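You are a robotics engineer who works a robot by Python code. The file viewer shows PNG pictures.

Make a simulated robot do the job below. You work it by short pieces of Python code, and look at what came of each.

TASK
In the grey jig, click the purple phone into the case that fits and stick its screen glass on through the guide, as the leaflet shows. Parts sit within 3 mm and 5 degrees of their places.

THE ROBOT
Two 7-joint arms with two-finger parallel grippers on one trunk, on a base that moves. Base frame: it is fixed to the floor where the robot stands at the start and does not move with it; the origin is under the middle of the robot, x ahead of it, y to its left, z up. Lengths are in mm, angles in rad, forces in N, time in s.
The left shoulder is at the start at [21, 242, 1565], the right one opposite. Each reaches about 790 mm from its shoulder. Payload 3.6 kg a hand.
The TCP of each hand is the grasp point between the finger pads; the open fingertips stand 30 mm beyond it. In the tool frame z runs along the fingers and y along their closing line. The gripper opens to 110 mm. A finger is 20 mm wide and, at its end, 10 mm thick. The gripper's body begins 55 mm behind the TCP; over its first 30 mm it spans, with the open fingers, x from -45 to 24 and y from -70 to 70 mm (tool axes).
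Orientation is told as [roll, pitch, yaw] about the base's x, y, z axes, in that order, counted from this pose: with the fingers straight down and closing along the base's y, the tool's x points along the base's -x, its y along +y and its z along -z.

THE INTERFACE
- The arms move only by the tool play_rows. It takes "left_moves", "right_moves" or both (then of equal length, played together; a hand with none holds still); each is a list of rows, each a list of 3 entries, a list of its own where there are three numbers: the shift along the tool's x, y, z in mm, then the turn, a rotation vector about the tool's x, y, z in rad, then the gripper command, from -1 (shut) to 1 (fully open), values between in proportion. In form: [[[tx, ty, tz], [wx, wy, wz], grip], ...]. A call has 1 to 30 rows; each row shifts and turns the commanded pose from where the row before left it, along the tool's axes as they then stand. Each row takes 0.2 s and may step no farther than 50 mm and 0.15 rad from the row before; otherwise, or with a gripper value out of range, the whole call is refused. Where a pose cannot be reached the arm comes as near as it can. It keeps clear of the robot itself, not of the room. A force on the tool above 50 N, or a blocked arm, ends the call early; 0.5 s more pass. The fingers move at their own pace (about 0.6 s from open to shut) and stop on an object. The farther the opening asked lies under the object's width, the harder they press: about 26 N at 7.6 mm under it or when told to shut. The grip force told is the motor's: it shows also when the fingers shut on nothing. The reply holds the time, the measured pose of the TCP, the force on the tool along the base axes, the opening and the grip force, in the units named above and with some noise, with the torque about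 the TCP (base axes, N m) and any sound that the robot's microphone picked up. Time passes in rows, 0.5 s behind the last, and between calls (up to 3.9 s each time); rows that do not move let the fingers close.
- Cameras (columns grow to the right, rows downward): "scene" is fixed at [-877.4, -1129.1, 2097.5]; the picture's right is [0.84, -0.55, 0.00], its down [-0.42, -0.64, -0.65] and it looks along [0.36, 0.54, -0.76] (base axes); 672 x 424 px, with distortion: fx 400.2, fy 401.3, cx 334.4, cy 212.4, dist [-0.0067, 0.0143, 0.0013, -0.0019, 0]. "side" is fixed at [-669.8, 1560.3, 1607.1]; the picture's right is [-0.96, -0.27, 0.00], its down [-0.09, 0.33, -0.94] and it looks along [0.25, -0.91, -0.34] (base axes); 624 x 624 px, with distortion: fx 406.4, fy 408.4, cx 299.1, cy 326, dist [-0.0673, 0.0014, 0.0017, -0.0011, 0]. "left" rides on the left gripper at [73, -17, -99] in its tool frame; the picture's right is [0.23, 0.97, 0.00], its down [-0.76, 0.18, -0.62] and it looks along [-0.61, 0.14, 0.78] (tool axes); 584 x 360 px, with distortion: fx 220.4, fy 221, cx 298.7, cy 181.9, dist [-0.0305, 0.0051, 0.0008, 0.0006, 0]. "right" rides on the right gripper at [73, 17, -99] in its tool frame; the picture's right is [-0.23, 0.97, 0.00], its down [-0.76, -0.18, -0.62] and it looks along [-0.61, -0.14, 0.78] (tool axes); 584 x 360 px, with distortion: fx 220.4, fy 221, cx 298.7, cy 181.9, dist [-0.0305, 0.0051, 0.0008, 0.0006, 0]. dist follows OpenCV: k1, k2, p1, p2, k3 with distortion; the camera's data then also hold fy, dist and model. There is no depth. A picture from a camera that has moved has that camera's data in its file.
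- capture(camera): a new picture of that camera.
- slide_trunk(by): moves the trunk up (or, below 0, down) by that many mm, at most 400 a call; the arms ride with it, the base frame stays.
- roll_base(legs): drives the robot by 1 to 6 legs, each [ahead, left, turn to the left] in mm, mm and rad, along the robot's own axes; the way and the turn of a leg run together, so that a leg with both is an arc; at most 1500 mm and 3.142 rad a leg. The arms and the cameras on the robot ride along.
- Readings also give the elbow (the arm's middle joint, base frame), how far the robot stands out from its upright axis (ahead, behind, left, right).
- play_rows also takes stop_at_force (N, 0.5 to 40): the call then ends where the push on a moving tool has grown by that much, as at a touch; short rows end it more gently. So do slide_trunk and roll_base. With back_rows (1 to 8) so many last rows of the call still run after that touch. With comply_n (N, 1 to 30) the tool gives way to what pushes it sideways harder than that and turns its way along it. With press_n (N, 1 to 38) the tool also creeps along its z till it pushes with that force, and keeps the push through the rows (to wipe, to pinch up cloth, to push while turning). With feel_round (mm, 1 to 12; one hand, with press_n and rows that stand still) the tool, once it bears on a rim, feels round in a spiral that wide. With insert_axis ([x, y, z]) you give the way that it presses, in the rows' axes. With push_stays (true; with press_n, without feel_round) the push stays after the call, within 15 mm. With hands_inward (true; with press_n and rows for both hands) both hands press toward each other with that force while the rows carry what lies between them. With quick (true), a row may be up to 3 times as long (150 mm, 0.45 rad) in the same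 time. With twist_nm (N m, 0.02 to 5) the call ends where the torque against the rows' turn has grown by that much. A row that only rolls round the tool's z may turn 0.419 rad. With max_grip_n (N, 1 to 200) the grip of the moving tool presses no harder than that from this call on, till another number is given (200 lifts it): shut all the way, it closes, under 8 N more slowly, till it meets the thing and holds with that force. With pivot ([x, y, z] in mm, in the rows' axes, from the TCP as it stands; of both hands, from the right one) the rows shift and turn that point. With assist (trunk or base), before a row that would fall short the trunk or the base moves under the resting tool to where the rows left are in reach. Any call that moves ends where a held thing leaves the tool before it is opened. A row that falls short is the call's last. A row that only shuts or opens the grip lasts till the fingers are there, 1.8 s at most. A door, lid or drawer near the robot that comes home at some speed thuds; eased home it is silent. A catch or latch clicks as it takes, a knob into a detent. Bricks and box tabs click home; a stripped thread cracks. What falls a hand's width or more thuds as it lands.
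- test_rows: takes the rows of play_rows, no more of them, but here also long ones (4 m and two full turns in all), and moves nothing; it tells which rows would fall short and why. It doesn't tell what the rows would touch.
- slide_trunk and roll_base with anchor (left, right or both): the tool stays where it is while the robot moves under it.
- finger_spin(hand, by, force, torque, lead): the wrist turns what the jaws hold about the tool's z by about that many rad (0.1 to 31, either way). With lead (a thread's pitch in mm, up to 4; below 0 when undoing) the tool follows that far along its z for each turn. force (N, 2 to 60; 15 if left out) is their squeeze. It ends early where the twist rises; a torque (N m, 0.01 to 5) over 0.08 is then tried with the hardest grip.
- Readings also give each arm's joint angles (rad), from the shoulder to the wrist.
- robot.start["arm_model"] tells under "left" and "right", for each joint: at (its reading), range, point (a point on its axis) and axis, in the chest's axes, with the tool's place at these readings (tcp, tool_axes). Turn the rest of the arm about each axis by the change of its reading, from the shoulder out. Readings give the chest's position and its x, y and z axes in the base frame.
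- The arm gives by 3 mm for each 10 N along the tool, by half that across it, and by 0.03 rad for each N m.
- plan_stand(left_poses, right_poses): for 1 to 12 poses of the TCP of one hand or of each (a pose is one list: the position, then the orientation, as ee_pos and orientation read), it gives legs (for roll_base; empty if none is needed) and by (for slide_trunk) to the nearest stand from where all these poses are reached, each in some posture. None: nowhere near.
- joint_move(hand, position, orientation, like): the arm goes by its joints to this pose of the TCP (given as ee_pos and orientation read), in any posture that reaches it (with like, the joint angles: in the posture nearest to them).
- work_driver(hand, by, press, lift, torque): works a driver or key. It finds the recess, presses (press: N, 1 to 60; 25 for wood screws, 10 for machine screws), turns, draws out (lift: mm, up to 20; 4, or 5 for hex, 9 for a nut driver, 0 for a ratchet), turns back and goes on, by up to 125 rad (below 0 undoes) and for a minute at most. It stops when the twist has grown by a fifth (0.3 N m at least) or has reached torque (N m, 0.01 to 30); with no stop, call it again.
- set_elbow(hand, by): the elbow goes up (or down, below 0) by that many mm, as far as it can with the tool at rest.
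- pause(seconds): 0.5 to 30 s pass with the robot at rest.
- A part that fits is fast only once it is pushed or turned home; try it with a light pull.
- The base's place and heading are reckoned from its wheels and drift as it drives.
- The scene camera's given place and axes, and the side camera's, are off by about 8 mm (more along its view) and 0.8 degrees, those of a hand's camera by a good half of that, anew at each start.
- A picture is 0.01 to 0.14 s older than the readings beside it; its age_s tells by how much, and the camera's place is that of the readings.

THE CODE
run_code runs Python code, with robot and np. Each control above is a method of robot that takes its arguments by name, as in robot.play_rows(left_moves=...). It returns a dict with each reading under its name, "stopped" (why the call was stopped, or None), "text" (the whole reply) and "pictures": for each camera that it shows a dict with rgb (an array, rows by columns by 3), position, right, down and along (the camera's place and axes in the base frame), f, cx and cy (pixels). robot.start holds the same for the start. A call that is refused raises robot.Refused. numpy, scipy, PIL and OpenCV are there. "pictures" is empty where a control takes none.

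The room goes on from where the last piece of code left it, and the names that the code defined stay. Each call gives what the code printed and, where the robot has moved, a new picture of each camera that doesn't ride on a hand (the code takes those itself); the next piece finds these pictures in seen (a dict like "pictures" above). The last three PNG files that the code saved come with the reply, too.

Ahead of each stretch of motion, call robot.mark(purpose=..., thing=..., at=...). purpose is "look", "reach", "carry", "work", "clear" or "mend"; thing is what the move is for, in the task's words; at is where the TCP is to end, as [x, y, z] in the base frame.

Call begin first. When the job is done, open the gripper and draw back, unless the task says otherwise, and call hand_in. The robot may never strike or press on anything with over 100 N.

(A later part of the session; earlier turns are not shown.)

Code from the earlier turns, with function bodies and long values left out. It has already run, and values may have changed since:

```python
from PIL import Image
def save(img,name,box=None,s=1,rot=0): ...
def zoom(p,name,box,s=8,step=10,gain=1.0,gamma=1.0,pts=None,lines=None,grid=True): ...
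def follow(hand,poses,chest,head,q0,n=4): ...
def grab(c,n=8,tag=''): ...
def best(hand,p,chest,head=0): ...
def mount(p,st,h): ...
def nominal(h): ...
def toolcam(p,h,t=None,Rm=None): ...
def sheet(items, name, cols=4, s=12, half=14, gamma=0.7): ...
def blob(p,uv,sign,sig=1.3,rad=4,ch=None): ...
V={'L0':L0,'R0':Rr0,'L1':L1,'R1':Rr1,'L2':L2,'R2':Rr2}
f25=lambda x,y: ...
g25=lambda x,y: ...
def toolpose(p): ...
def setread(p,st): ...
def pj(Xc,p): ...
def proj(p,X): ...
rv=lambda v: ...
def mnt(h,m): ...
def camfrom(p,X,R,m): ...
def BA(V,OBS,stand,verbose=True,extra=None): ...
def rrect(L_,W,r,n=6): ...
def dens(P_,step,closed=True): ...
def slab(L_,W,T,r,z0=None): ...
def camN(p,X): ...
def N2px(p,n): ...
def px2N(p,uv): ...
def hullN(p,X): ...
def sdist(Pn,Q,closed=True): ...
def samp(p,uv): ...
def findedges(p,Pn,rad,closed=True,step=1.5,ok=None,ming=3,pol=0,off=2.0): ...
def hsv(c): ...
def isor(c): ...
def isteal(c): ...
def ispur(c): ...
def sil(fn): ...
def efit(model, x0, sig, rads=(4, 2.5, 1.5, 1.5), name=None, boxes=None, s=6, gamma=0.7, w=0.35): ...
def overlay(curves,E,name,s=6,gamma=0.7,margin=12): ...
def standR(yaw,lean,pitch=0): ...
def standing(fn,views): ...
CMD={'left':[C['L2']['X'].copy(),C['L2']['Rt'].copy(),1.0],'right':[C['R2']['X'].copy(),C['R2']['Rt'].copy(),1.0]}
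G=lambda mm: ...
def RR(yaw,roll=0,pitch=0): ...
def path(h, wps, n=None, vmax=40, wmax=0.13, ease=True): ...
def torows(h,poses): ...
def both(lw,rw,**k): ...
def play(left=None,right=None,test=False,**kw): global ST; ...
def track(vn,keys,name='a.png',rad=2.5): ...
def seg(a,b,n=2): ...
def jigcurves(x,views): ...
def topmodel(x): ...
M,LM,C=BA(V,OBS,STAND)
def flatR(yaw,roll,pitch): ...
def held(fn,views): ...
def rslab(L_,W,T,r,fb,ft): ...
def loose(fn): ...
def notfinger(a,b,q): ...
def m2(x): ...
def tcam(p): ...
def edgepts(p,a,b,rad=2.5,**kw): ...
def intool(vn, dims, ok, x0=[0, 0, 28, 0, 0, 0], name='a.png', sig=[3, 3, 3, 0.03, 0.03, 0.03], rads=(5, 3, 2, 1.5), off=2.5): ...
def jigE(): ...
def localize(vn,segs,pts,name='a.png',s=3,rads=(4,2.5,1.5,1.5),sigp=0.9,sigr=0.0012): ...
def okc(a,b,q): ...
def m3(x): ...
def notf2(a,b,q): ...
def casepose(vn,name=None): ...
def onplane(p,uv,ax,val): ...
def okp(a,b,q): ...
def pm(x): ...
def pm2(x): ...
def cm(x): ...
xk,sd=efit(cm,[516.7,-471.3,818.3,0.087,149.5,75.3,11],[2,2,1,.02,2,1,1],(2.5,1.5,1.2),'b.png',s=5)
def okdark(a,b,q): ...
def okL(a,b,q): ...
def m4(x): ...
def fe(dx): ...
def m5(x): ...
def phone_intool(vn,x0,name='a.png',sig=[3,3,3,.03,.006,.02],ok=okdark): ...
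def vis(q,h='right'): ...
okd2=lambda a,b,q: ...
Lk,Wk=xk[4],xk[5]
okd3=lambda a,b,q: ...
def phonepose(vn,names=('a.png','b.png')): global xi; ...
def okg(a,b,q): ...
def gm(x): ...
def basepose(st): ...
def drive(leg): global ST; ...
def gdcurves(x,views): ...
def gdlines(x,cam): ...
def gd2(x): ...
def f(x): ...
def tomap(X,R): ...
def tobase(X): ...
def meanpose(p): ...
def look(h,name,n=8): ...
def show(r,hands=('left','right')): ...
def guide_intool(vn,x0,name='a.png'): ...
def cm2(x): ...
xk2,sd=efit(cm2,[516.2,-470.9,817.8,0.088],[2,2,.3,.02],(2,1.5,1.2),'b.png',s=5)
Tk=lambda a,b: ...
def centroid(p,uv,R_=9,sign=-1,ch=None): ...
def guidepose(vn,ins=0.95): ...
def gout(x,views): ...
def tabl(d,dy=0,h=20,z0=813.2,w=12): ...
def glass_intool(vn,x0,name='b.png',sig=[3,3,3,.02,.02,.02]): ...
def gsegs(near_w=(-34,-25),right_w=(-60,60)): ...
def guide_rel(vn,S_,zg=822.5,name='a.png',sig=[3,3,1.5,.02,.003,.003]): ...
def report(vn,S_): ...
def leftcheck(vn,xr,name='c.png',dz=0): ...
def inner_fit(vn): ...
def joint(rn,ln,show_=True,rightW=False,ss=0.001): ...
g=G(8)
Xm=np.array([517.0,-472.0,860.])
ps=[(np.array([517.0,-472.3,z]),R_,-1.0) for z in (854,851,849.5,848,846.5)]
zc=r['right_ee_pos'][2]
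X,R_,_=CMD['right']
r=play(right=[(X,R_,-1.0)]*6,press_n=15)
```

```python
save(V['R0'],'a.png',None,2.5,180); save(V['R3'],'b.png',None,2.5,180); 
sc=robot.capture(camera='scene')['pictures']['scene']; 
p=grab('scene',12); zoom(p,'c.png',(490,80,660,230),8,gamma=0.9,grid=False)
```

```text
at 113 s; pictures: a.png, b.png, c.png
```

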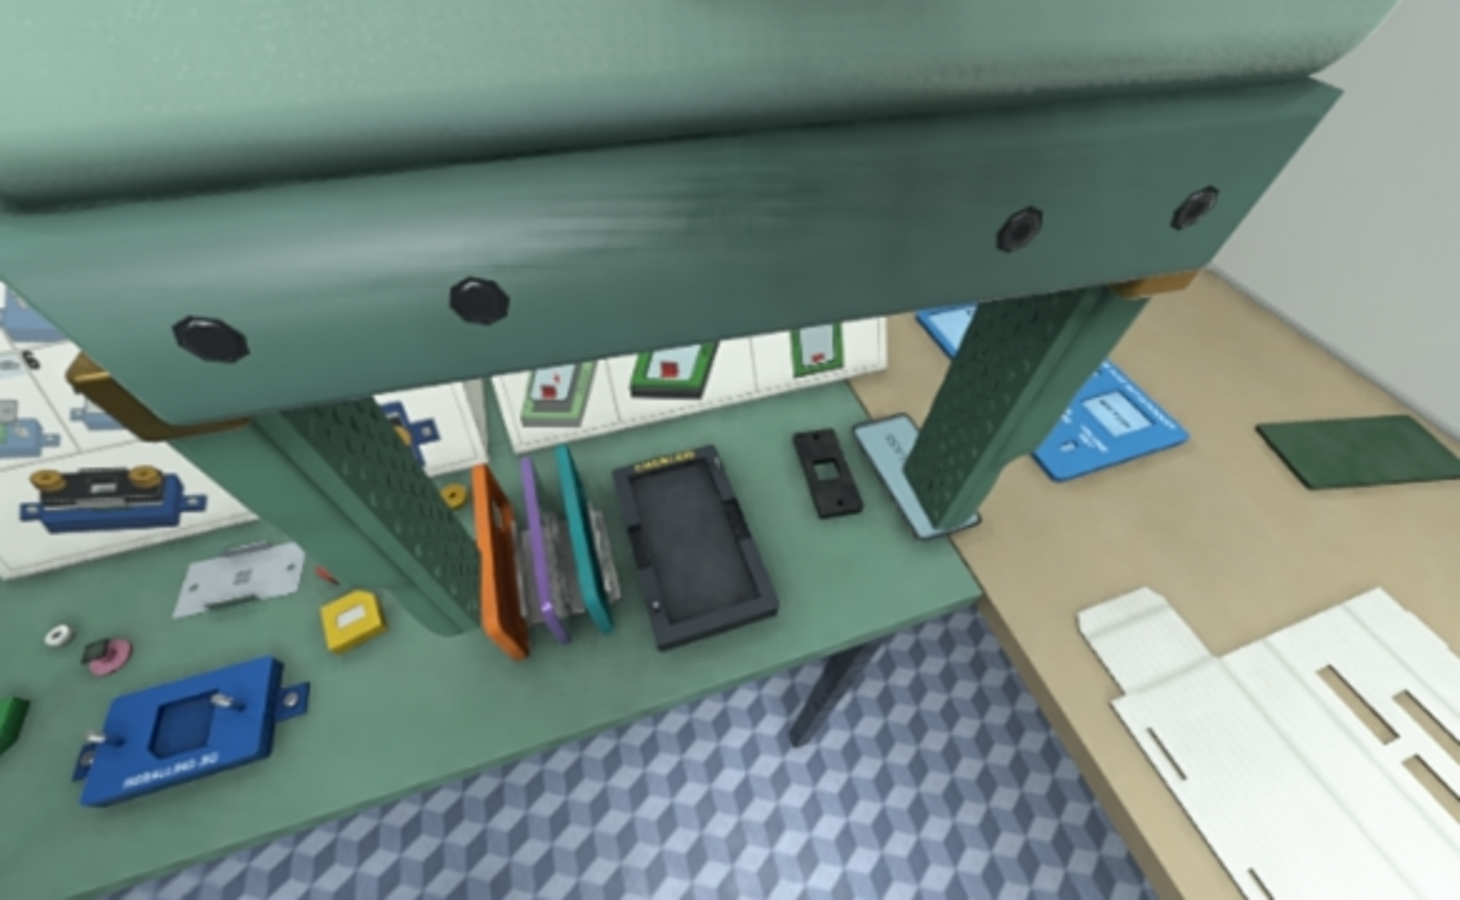

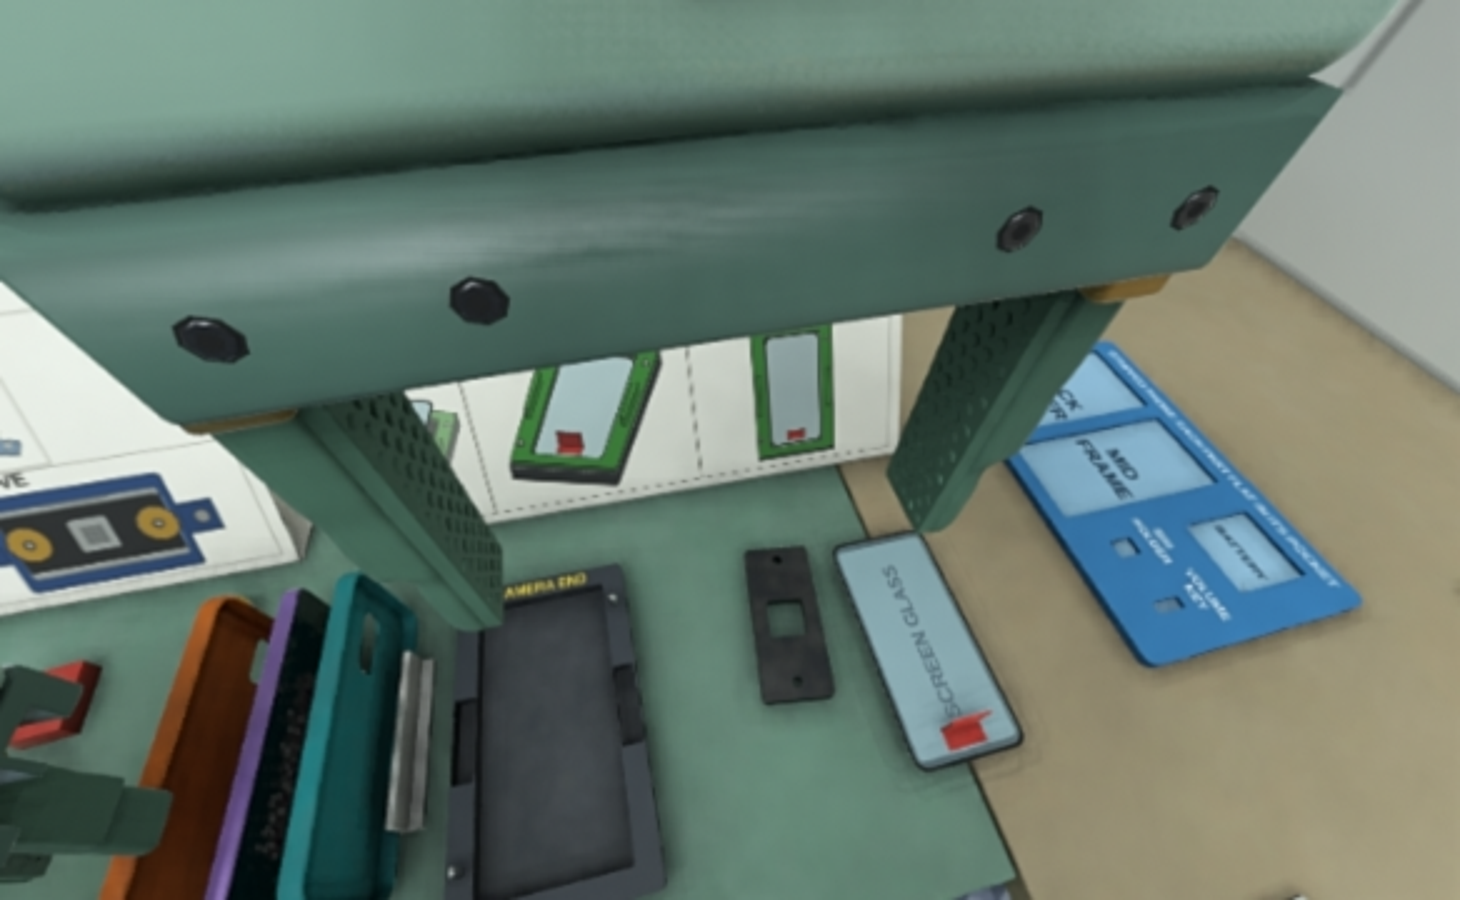

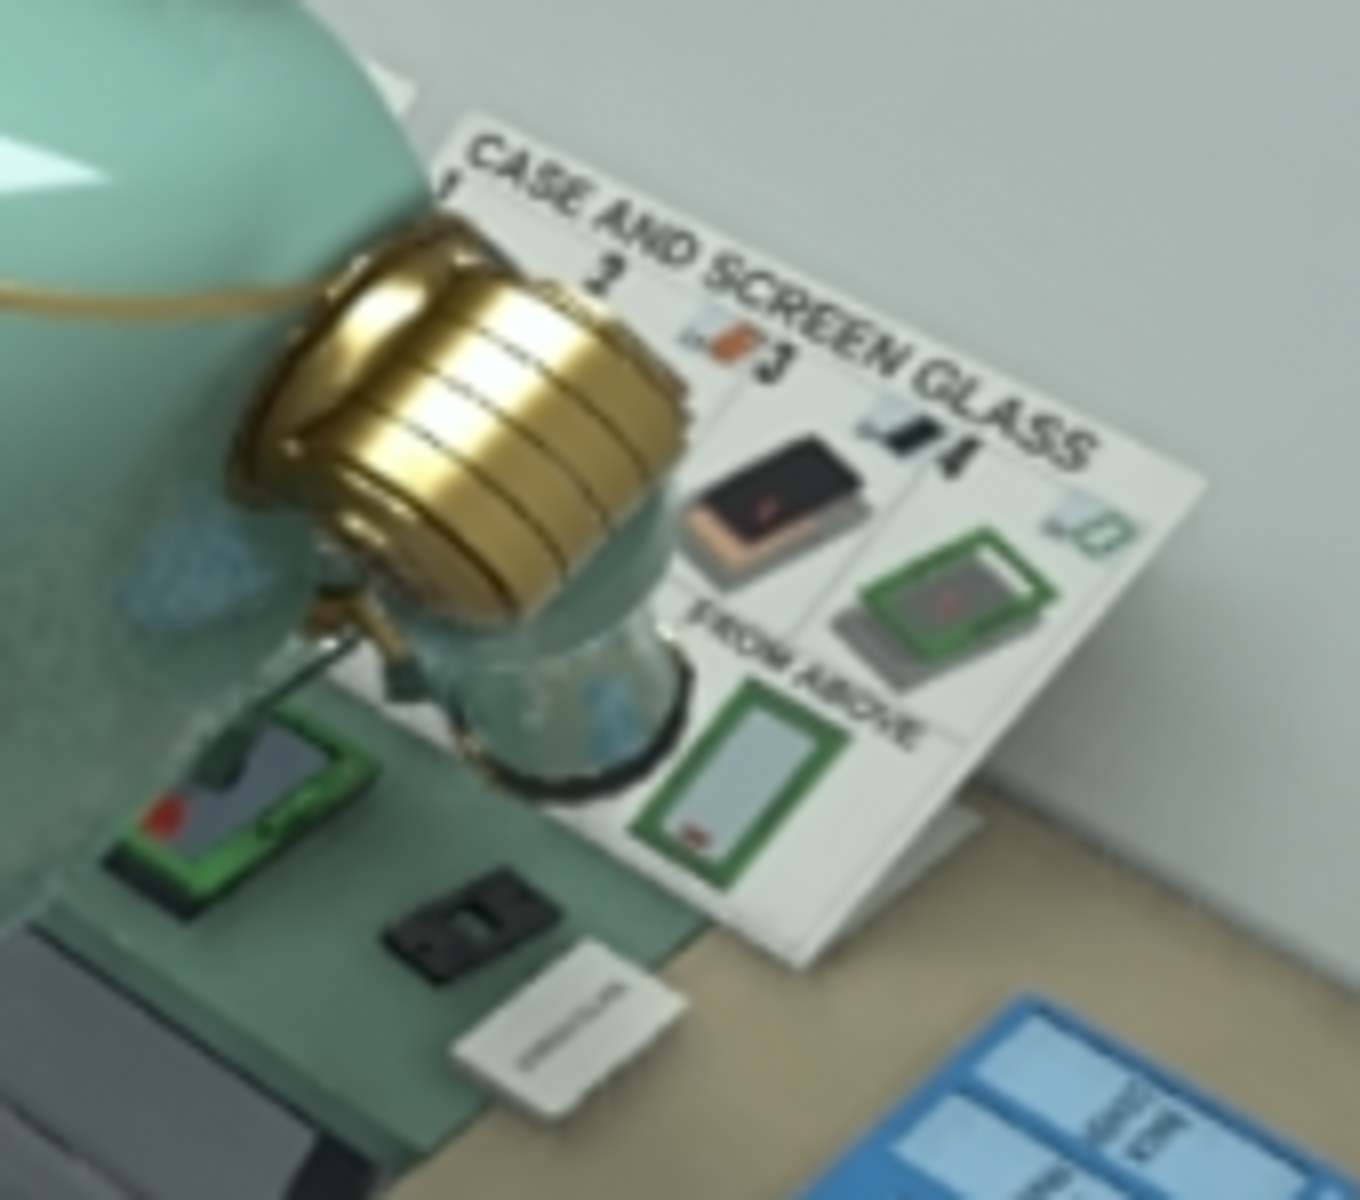

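```python
X,R_,_=CMD['right']
robot.mark(purpose='work',thing='screen glass',at=tobase([517,-472,848.2]).tolist())
r=play(right=[(X,R_,-1.0)]*6,press_n=23)
print([l for l in r['text'].split('\n') if not l.startswith(('left_','right_'))])
look('right','R45')
zoom(C['R45'],'b.png',(130,20,450,230),4,gamma=0.6,grid=False)
```

```text
t 114.7 stopped: None
  left [ 493.905 -290.457  959.2  ] d [-1.095 -0.457 -0.8  ] drot [-4.9189 -4.0993 -2.5924] F [-0.7, -0.1, 0.8] T [0.01, 0.01, 0.01] open 105.8 0.1 q [0.49, 0.42, -0.76, 1.77, 1.42, -2.24, 1.4]
  right [ 515.4911 -471.2153  848.1   ] d [-1.5089  1.0847  0.6   ] drot [-2.8962 -1.2697  4.4191] F [-3.7, -4.0, 24.1] T [-0.12, 0.12, -0.04] open 0.0 20.0 q [0.74, 0.07, -1.26, 1.05, 1.18, -1.58, -0.23]
  >> left_mean force: [0.05, 0.13, 0.28]
  >> right_mean force: [-3.89, -3.01, 21.89]
['time: 114.7', "right joints allow a turn about the tool's z of: [3.491, -2.793]", 'trunk travel left (down, up): [-478.0, 285.0]', 'robot x, y, heading: [109.2, -450.0, 0.016]', 'stands out: [471.0, 288.0, 425.0, 310.0]', 'chest position: [122.9, -453.2, 1365.1]', 'chest axes: [[0.9992, 0.0188, -0.0339], [-0.0188, 0.9998, 0.0002], [0.0339, 0.0004, 0.9994]]']
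at 115 s; pictures: scene, side, b.png
```

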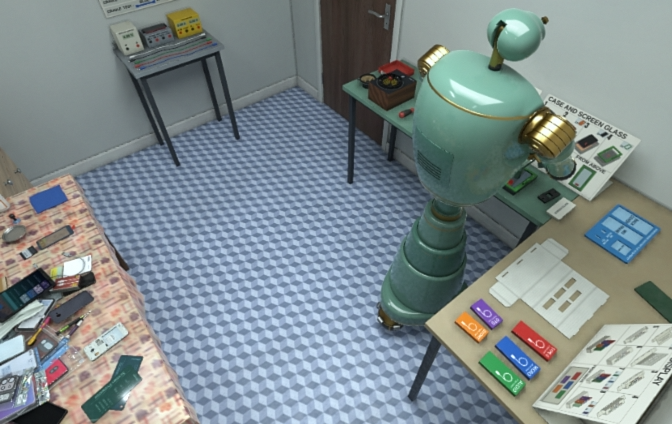

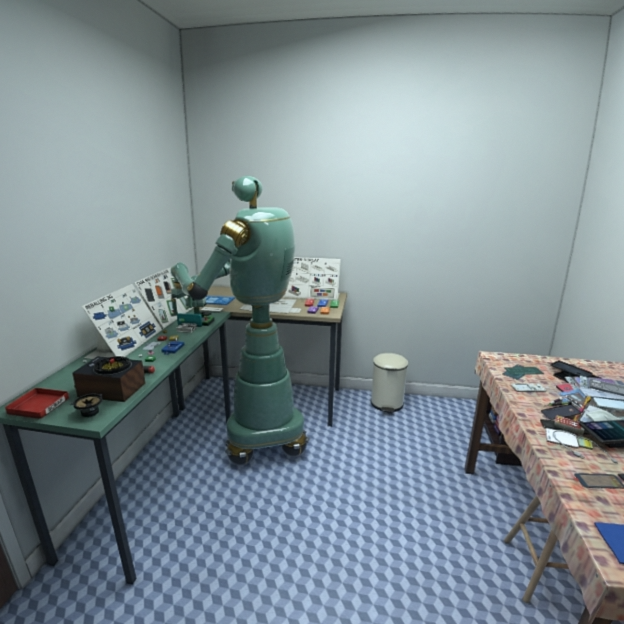

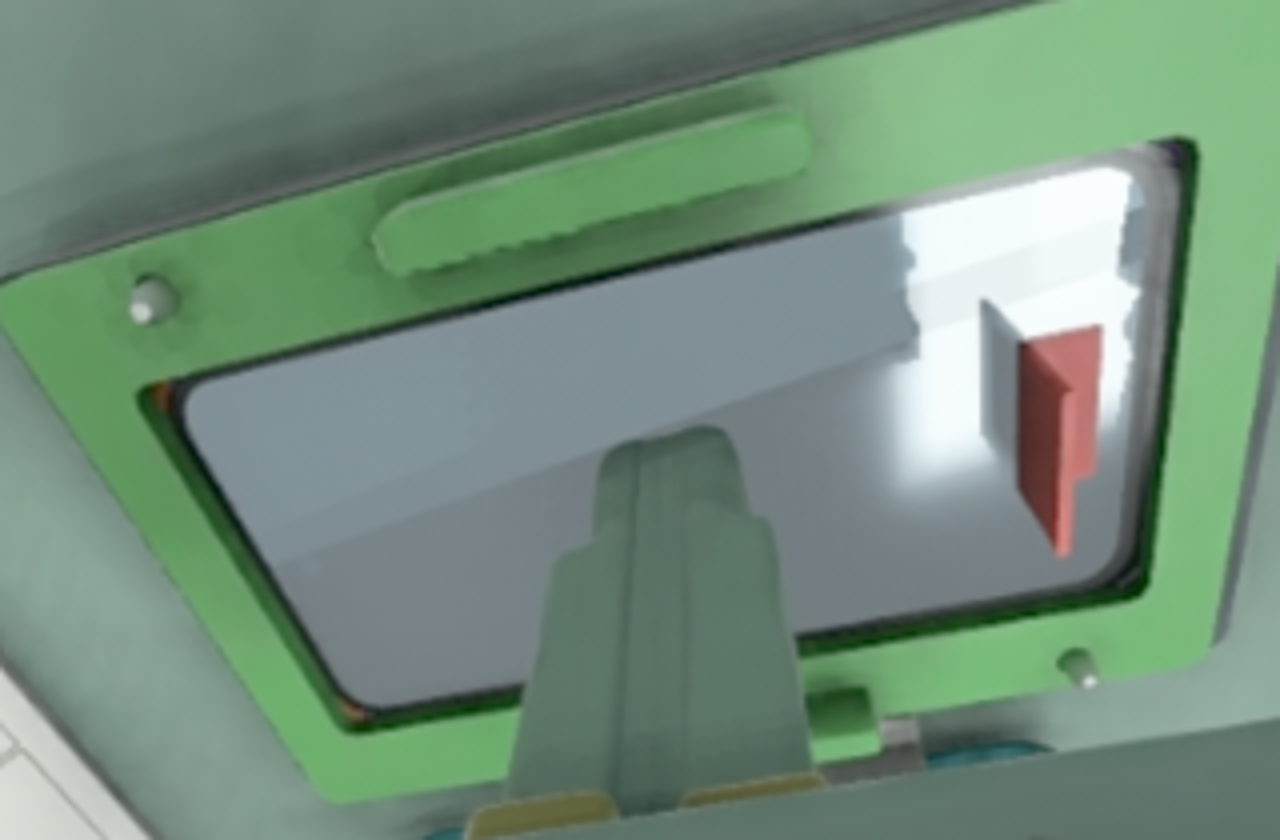

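```python
X,R_,_=CMD['right']; X=X.copy()
robot.mark(purpose='clear',thing='screen glass',at=tobase([505,-474,890]).tolist())
ps=[(X+[0,0,10],R_,-1.0),(X+[-1,0,26],R_,G(4)),(X+[-8,-1,40],R_,G(12))]
r=play(right=ps)
look('right','R46'); look('left','L46')
zoom(C['R46'],'b.png',(140,20,430,210),5,gamma=0.6,grid=False); zoom(C['L46'],'c.png',(25,5,185,175),6,gamma=0.6,grid=False)
```

```text
t 115.8 stopped: None
  left [ 494.419  -289.5649  959.5   ] d [-0.581   0.4351 -0.5   ] drot [-4.519  -2.1397 -2.5884] F [-0.2, -0.3, 0.0] T [0.01, -0.05, -0.01] open 105.8 0.0 q [0.49, 0.42, -0.76, 1.77, 1.43, -2.24, 1.4]
  right [ 509.356 -473.42   880.1  ] d [ 0.356 -0.12  -7.4  ] drot [-4.9796 -0.4514  2.4176] F [-0.7, -0.1, -0.2] T [0.02, -0.01, -0.01] open 12.2 0.0 q [0.74, 0.13, -1.25, 1.24, 1.24, -1.73, -0.1]
at 116 s; pictures: scene, side, b.png, c.png
```

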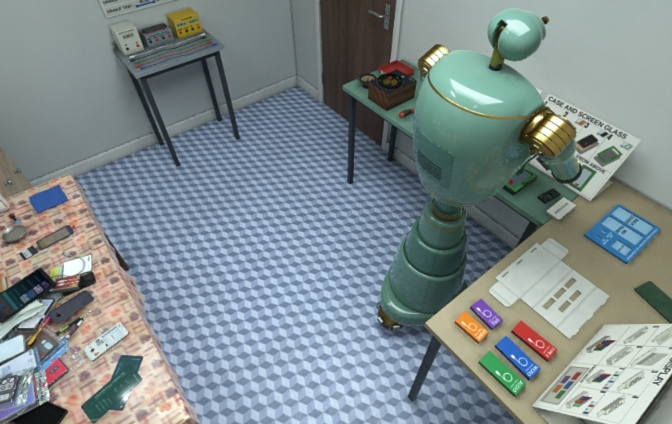

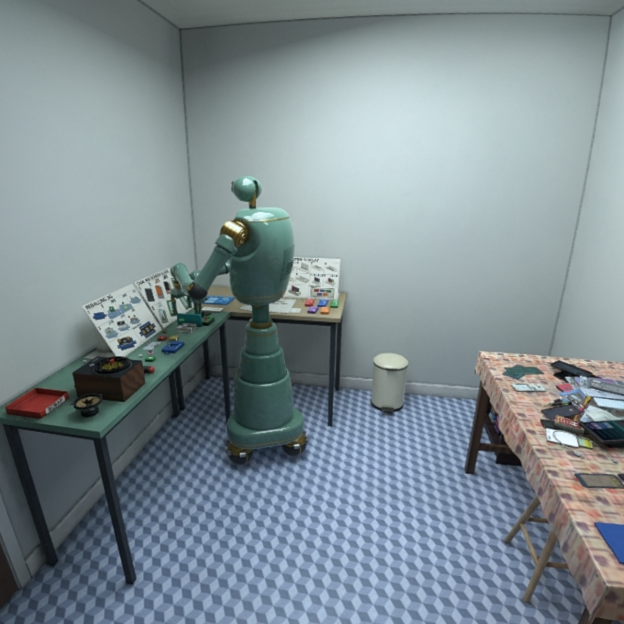

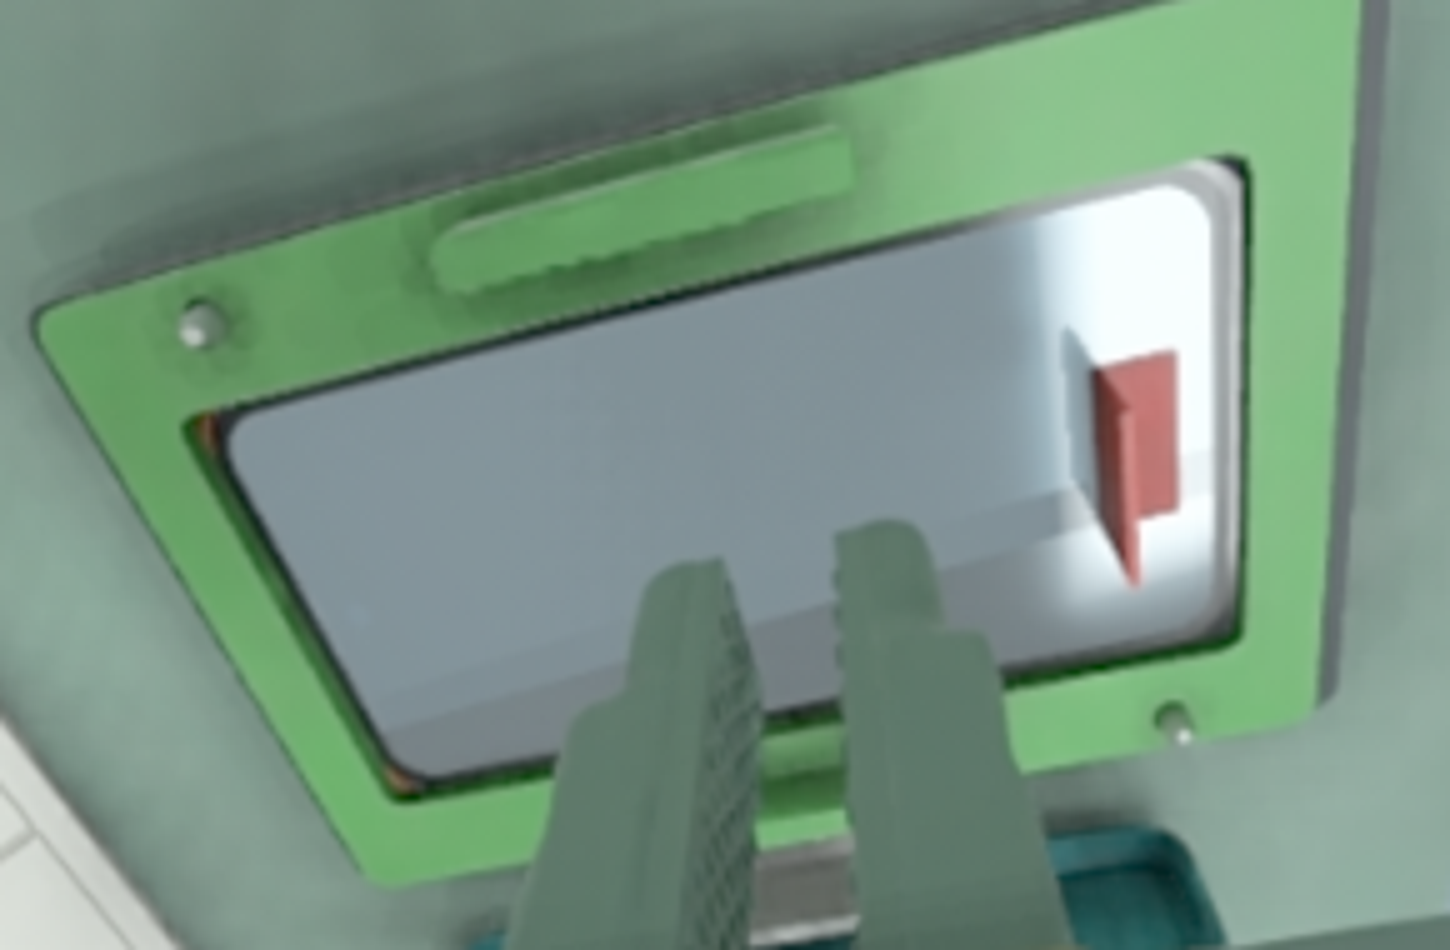

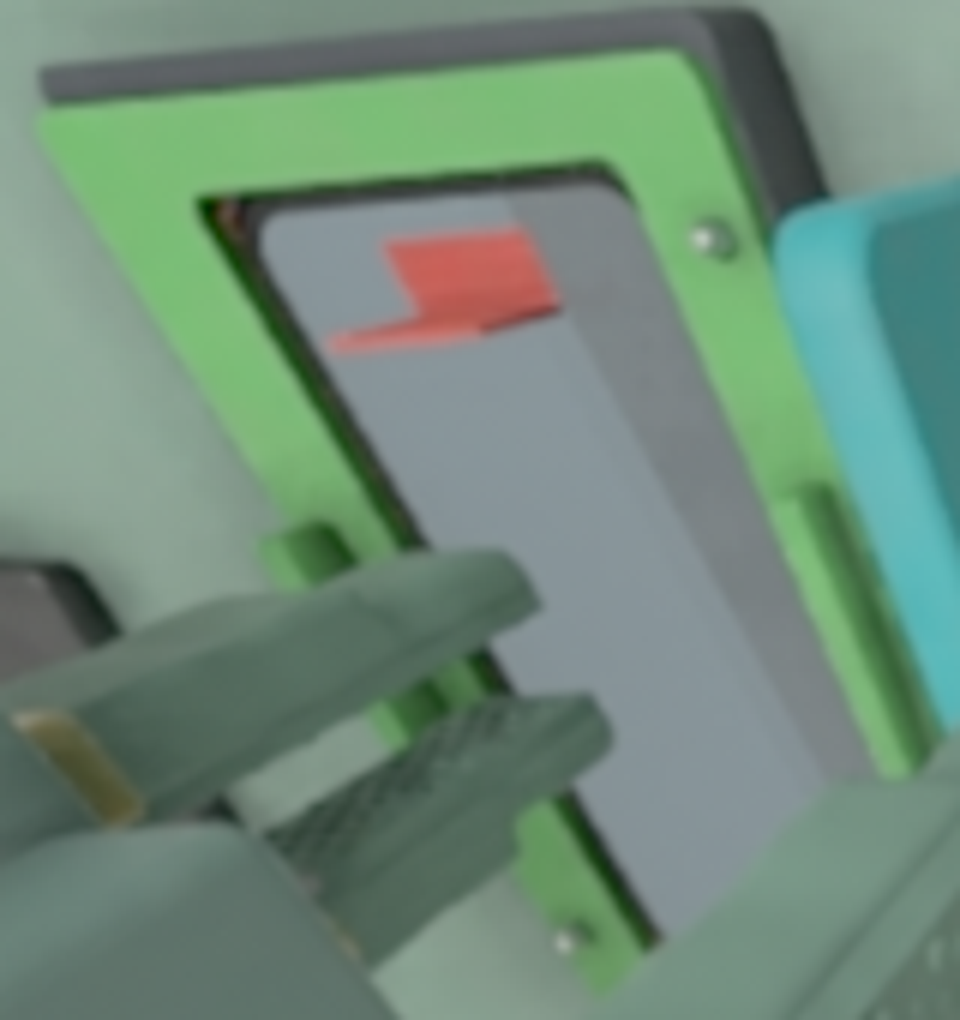

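```python
CMD['right'][0][2]=880.3
X,R_,_=CMD['right']; X=X.copy()
Xt=np.array([464.7,-476.9,852.5])
robot.mark(purpose='reach',thing='screen glass (red tab)',at=tobase(Xt).tolist())
ps=[(np.array([494,-474.4,882.]),R_,G(14)),(np.array([475,-476,881.]),R_,G(15)),(np.array([465.5,-476.8,877.]),R_,G(15)),(np.array([464.7,-476.9,871.]),R_,G(15))]
r=play(right=ps)
ps=[(np.array([464.7,-476.9,z]),R_,G(15)) for z in (865,859,852.5)]
r=play(right=ps,stop_at_force=3)
look('right','R47')
zoom(C['R47'],'b.png',(85,55,345,205),5,gamma=0.6,grid=False)
zoom(C['R47'],'a.png',(250,90,350,190),10,grid=False)
```

```text
t 116.9 stopped: None
  left [ 494.519  -289.5665  959.3   ] d [-0.481   0.4335 -0.7   ] drot [-4.519  -2.1397 -2.5884] F [-0.1, 0.4, 0.3] T [0.04, 0.0, -0.04] open 105.8 0.1 q [0.49, 0.42, -0.76, 1.77, 1.43, -2.24, 1.4]
  right [ 464.6162 -475.6231  872.6   ] d [-0.0838  1.2769  1.6   ] drot [-5.1602  1.5404  2.4126] F [-0.4, -0.2, 0.6] T [0.01, 0.01, 0.0] open 15.0 0.1 q [0.67, 0.2, -1.29, 1.41, 1.21, -1.76, 0.01]
t 118.0 stopped: None
  left [ 494.419  -289.5649  959.3   ] d [-0.581   0.4351 -0.7   ] drot [-4.519  -2.1397 -2.5884] F [0.0, 0.5, -0.5] T [-0.01, 0.0, 0.01] open 105.8 0.1 q [0.49, 0.42, -0.76, 1.77, 1.43, -2.24, 1.4]
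  right [ 463.6101 -476.0075  852.4   ] d [-1.0899  0.8925 -0.1   ] drot [-5.1602  1.5404  2.4126] F [0.4, 0.1, -0.5] T [0.02, -0.02, 0.03] open 15.0 0.1 q [0.65, 0.18, -1.3, 1.34, 1.16, -1.69, -0.04]
at 118 s; pictures: scene, side, b.png, a.png
```

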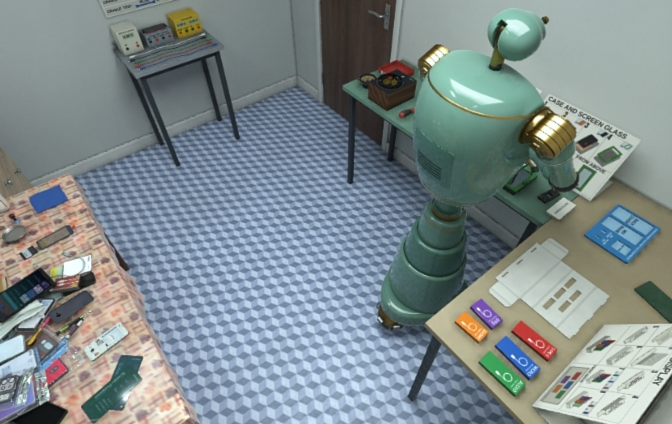

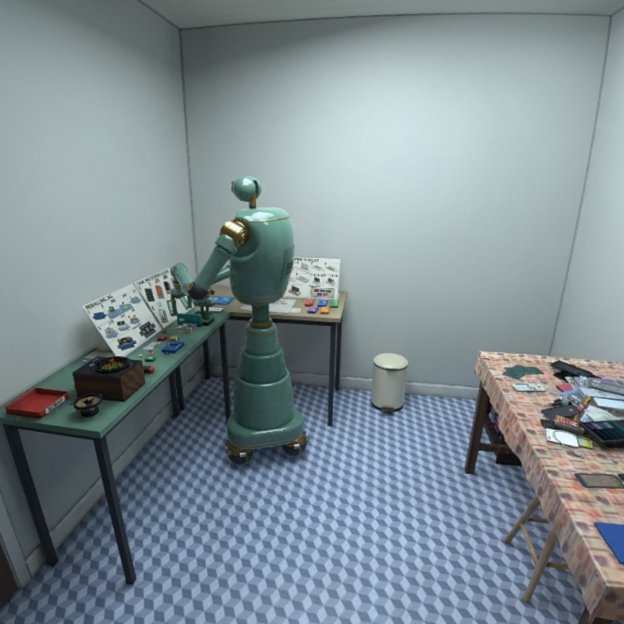

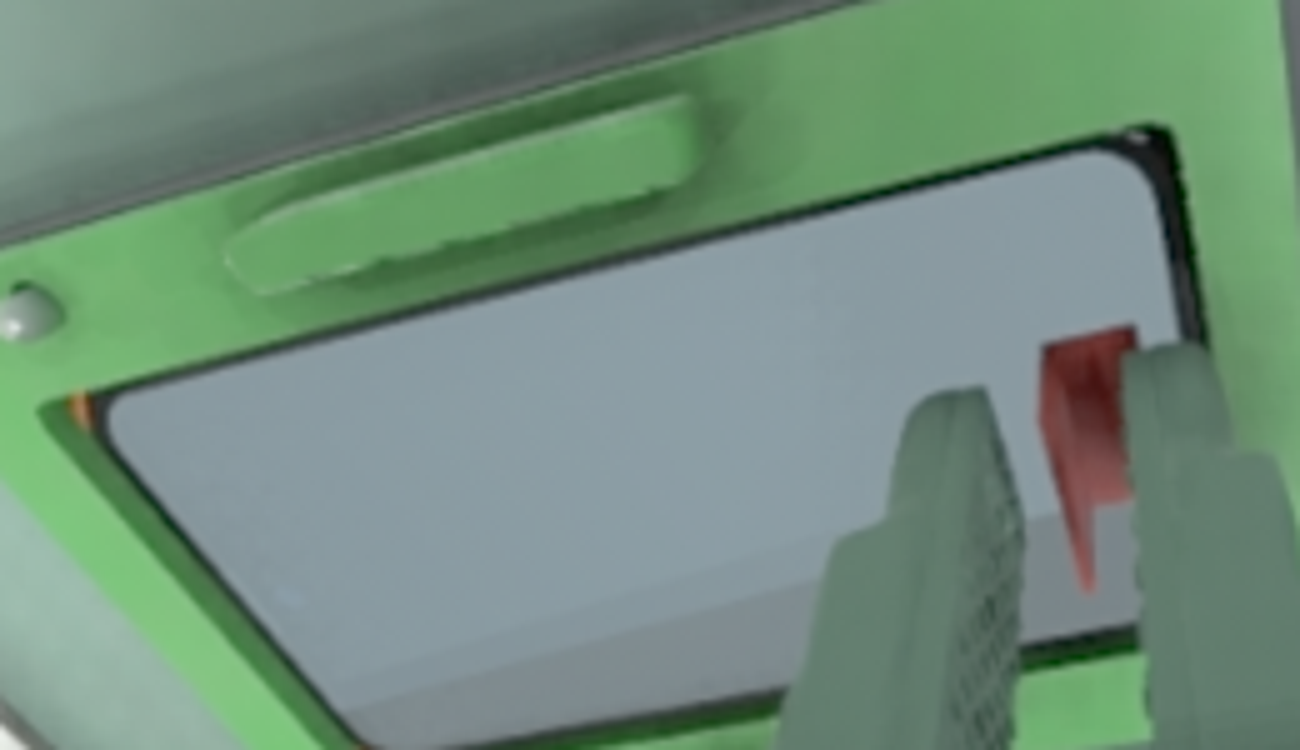

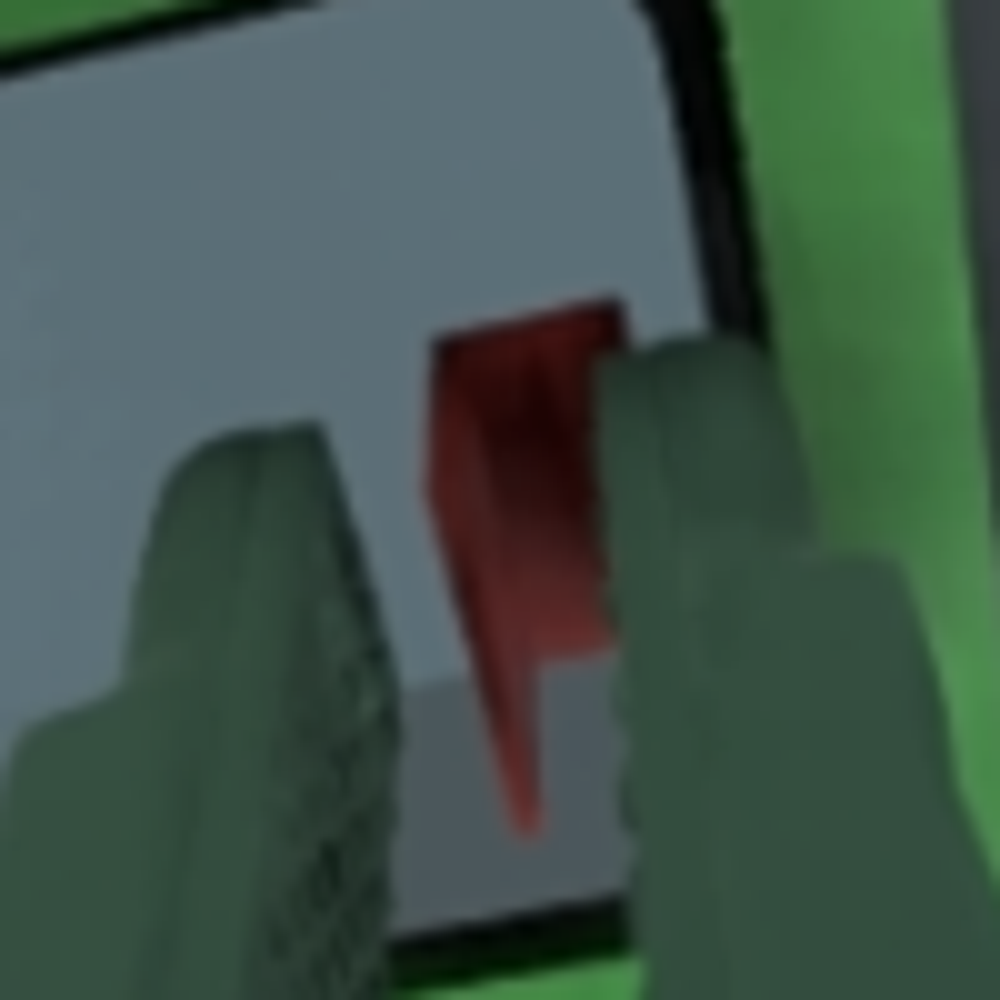

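```python
X,R_,_=CMD['right']; X=X.copy()
robot.mark(purpose='work',thing='screen glass (light pull on its tab)',at=tobase(X+[0,0,2]).tolist())
r=play(right=[(X,R_,G(5)),(X,R_,-1.0),(X,R_,-1.0),(X,R_,-1.0)])
look('right','R48'); look('left','L48')
ps=[(X+[0,0,d],R_,-1.0) for d in (0.7,1.4,2.1,2.1,2.1,2.1)]
r=play(right=ps,stop_at_force=2.0)
print(r['text'].split('\n')[-1])
look('right','R49'); look('left','L49')
def two(a,b,name,box,s):
    ims=[]
    for v in (a,b):
        zoom(C[v],'tmp.png',box,s,gamma=0.6,grid=False); ims.append(Image.open('tmp.png').copy())
    w,h=ims[0].size
    if w>h*1.3: out=Image.new('RGB',(w,2*h)); out.paste(ims[0],(0,0)); out.paste(ims[1],(0,h))
    else: out=Image.new('RGB',(2*w,h)); out.paste(ims[0],(0,0)); out.paste(ims[1],(w,0))
    out.save(name)
two('R48','R49','b.png',(65,15,365,215),4); two('L48','L49','c.png',(25,5,185,175),5)
```

```text
t 119.0 stopped: None
  left [ 494.419  -289.5649  959.3   ] d [-0.581   0.4351 -0.7   ] drot [-4.519  -2.1397 -2.5884] F [0.9, 0.4, 0.0] T [0.0, 0.02, 0.03] open 105.8 0.1 q [0.49, 0.42, -0.76, 1.77, 1.43, -2.24, 1.4]
  right [ 464.0054 -476.3137  852.5   ] d [-0.6946  0.5863  0.    ] drot [ 2.0825 -0.8143  3.4166] F [-0.3, 0.3, -0.4] T [-0.01, 0.0, -0.03] open 0.4 26.2 q [0.65, 0.18, -1.3, 1.34, 1.16, -1.68, -0.05]
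  >> left_mean force: [0.17, -0.25, -0.27]
  >> right_mean force: [0.13, 0.0, 0.22]
t 120.5 stopped: None
  left [ 494.419  -289.5649  959.3   ] d [-0.581   0.4351 -0.7   ] drot [-4.519  -2.1397 -2.5884] F [-0.3, -1.2, 0.6] T [0.0, -0.04, 0.02] open 105.8 0.1 q [0.49, 0.42, -0.76, 1.77, 1.43, -2.24, 1.4]
  right [ 464.5944 -477.023   854.    ] d [-0.1056 -0.123  -0.6   ] drot [ 2.0825 -0.8143  3.4166] F [-1.1, 0.5, 0.0] T [0.01, 0.02, 0.02] open 0.4 25.8 q [0.65, 0.18, -1.29, 1.35, 1.16, -1.69, -0.04]
  >> left_mean force: [0.06, 0.28, 0.09]
  >> right_mean force: [-0.38, -0.25, -0.15]
chest axes: [[0.9992, 0.0188, -0.0358], [-0.0188, 0.9998, -0.0001], [0.0358, 0.0007, 0.9994]]
at 120 s; pictures: scene, side, b.png, tmp.png, c.png
```

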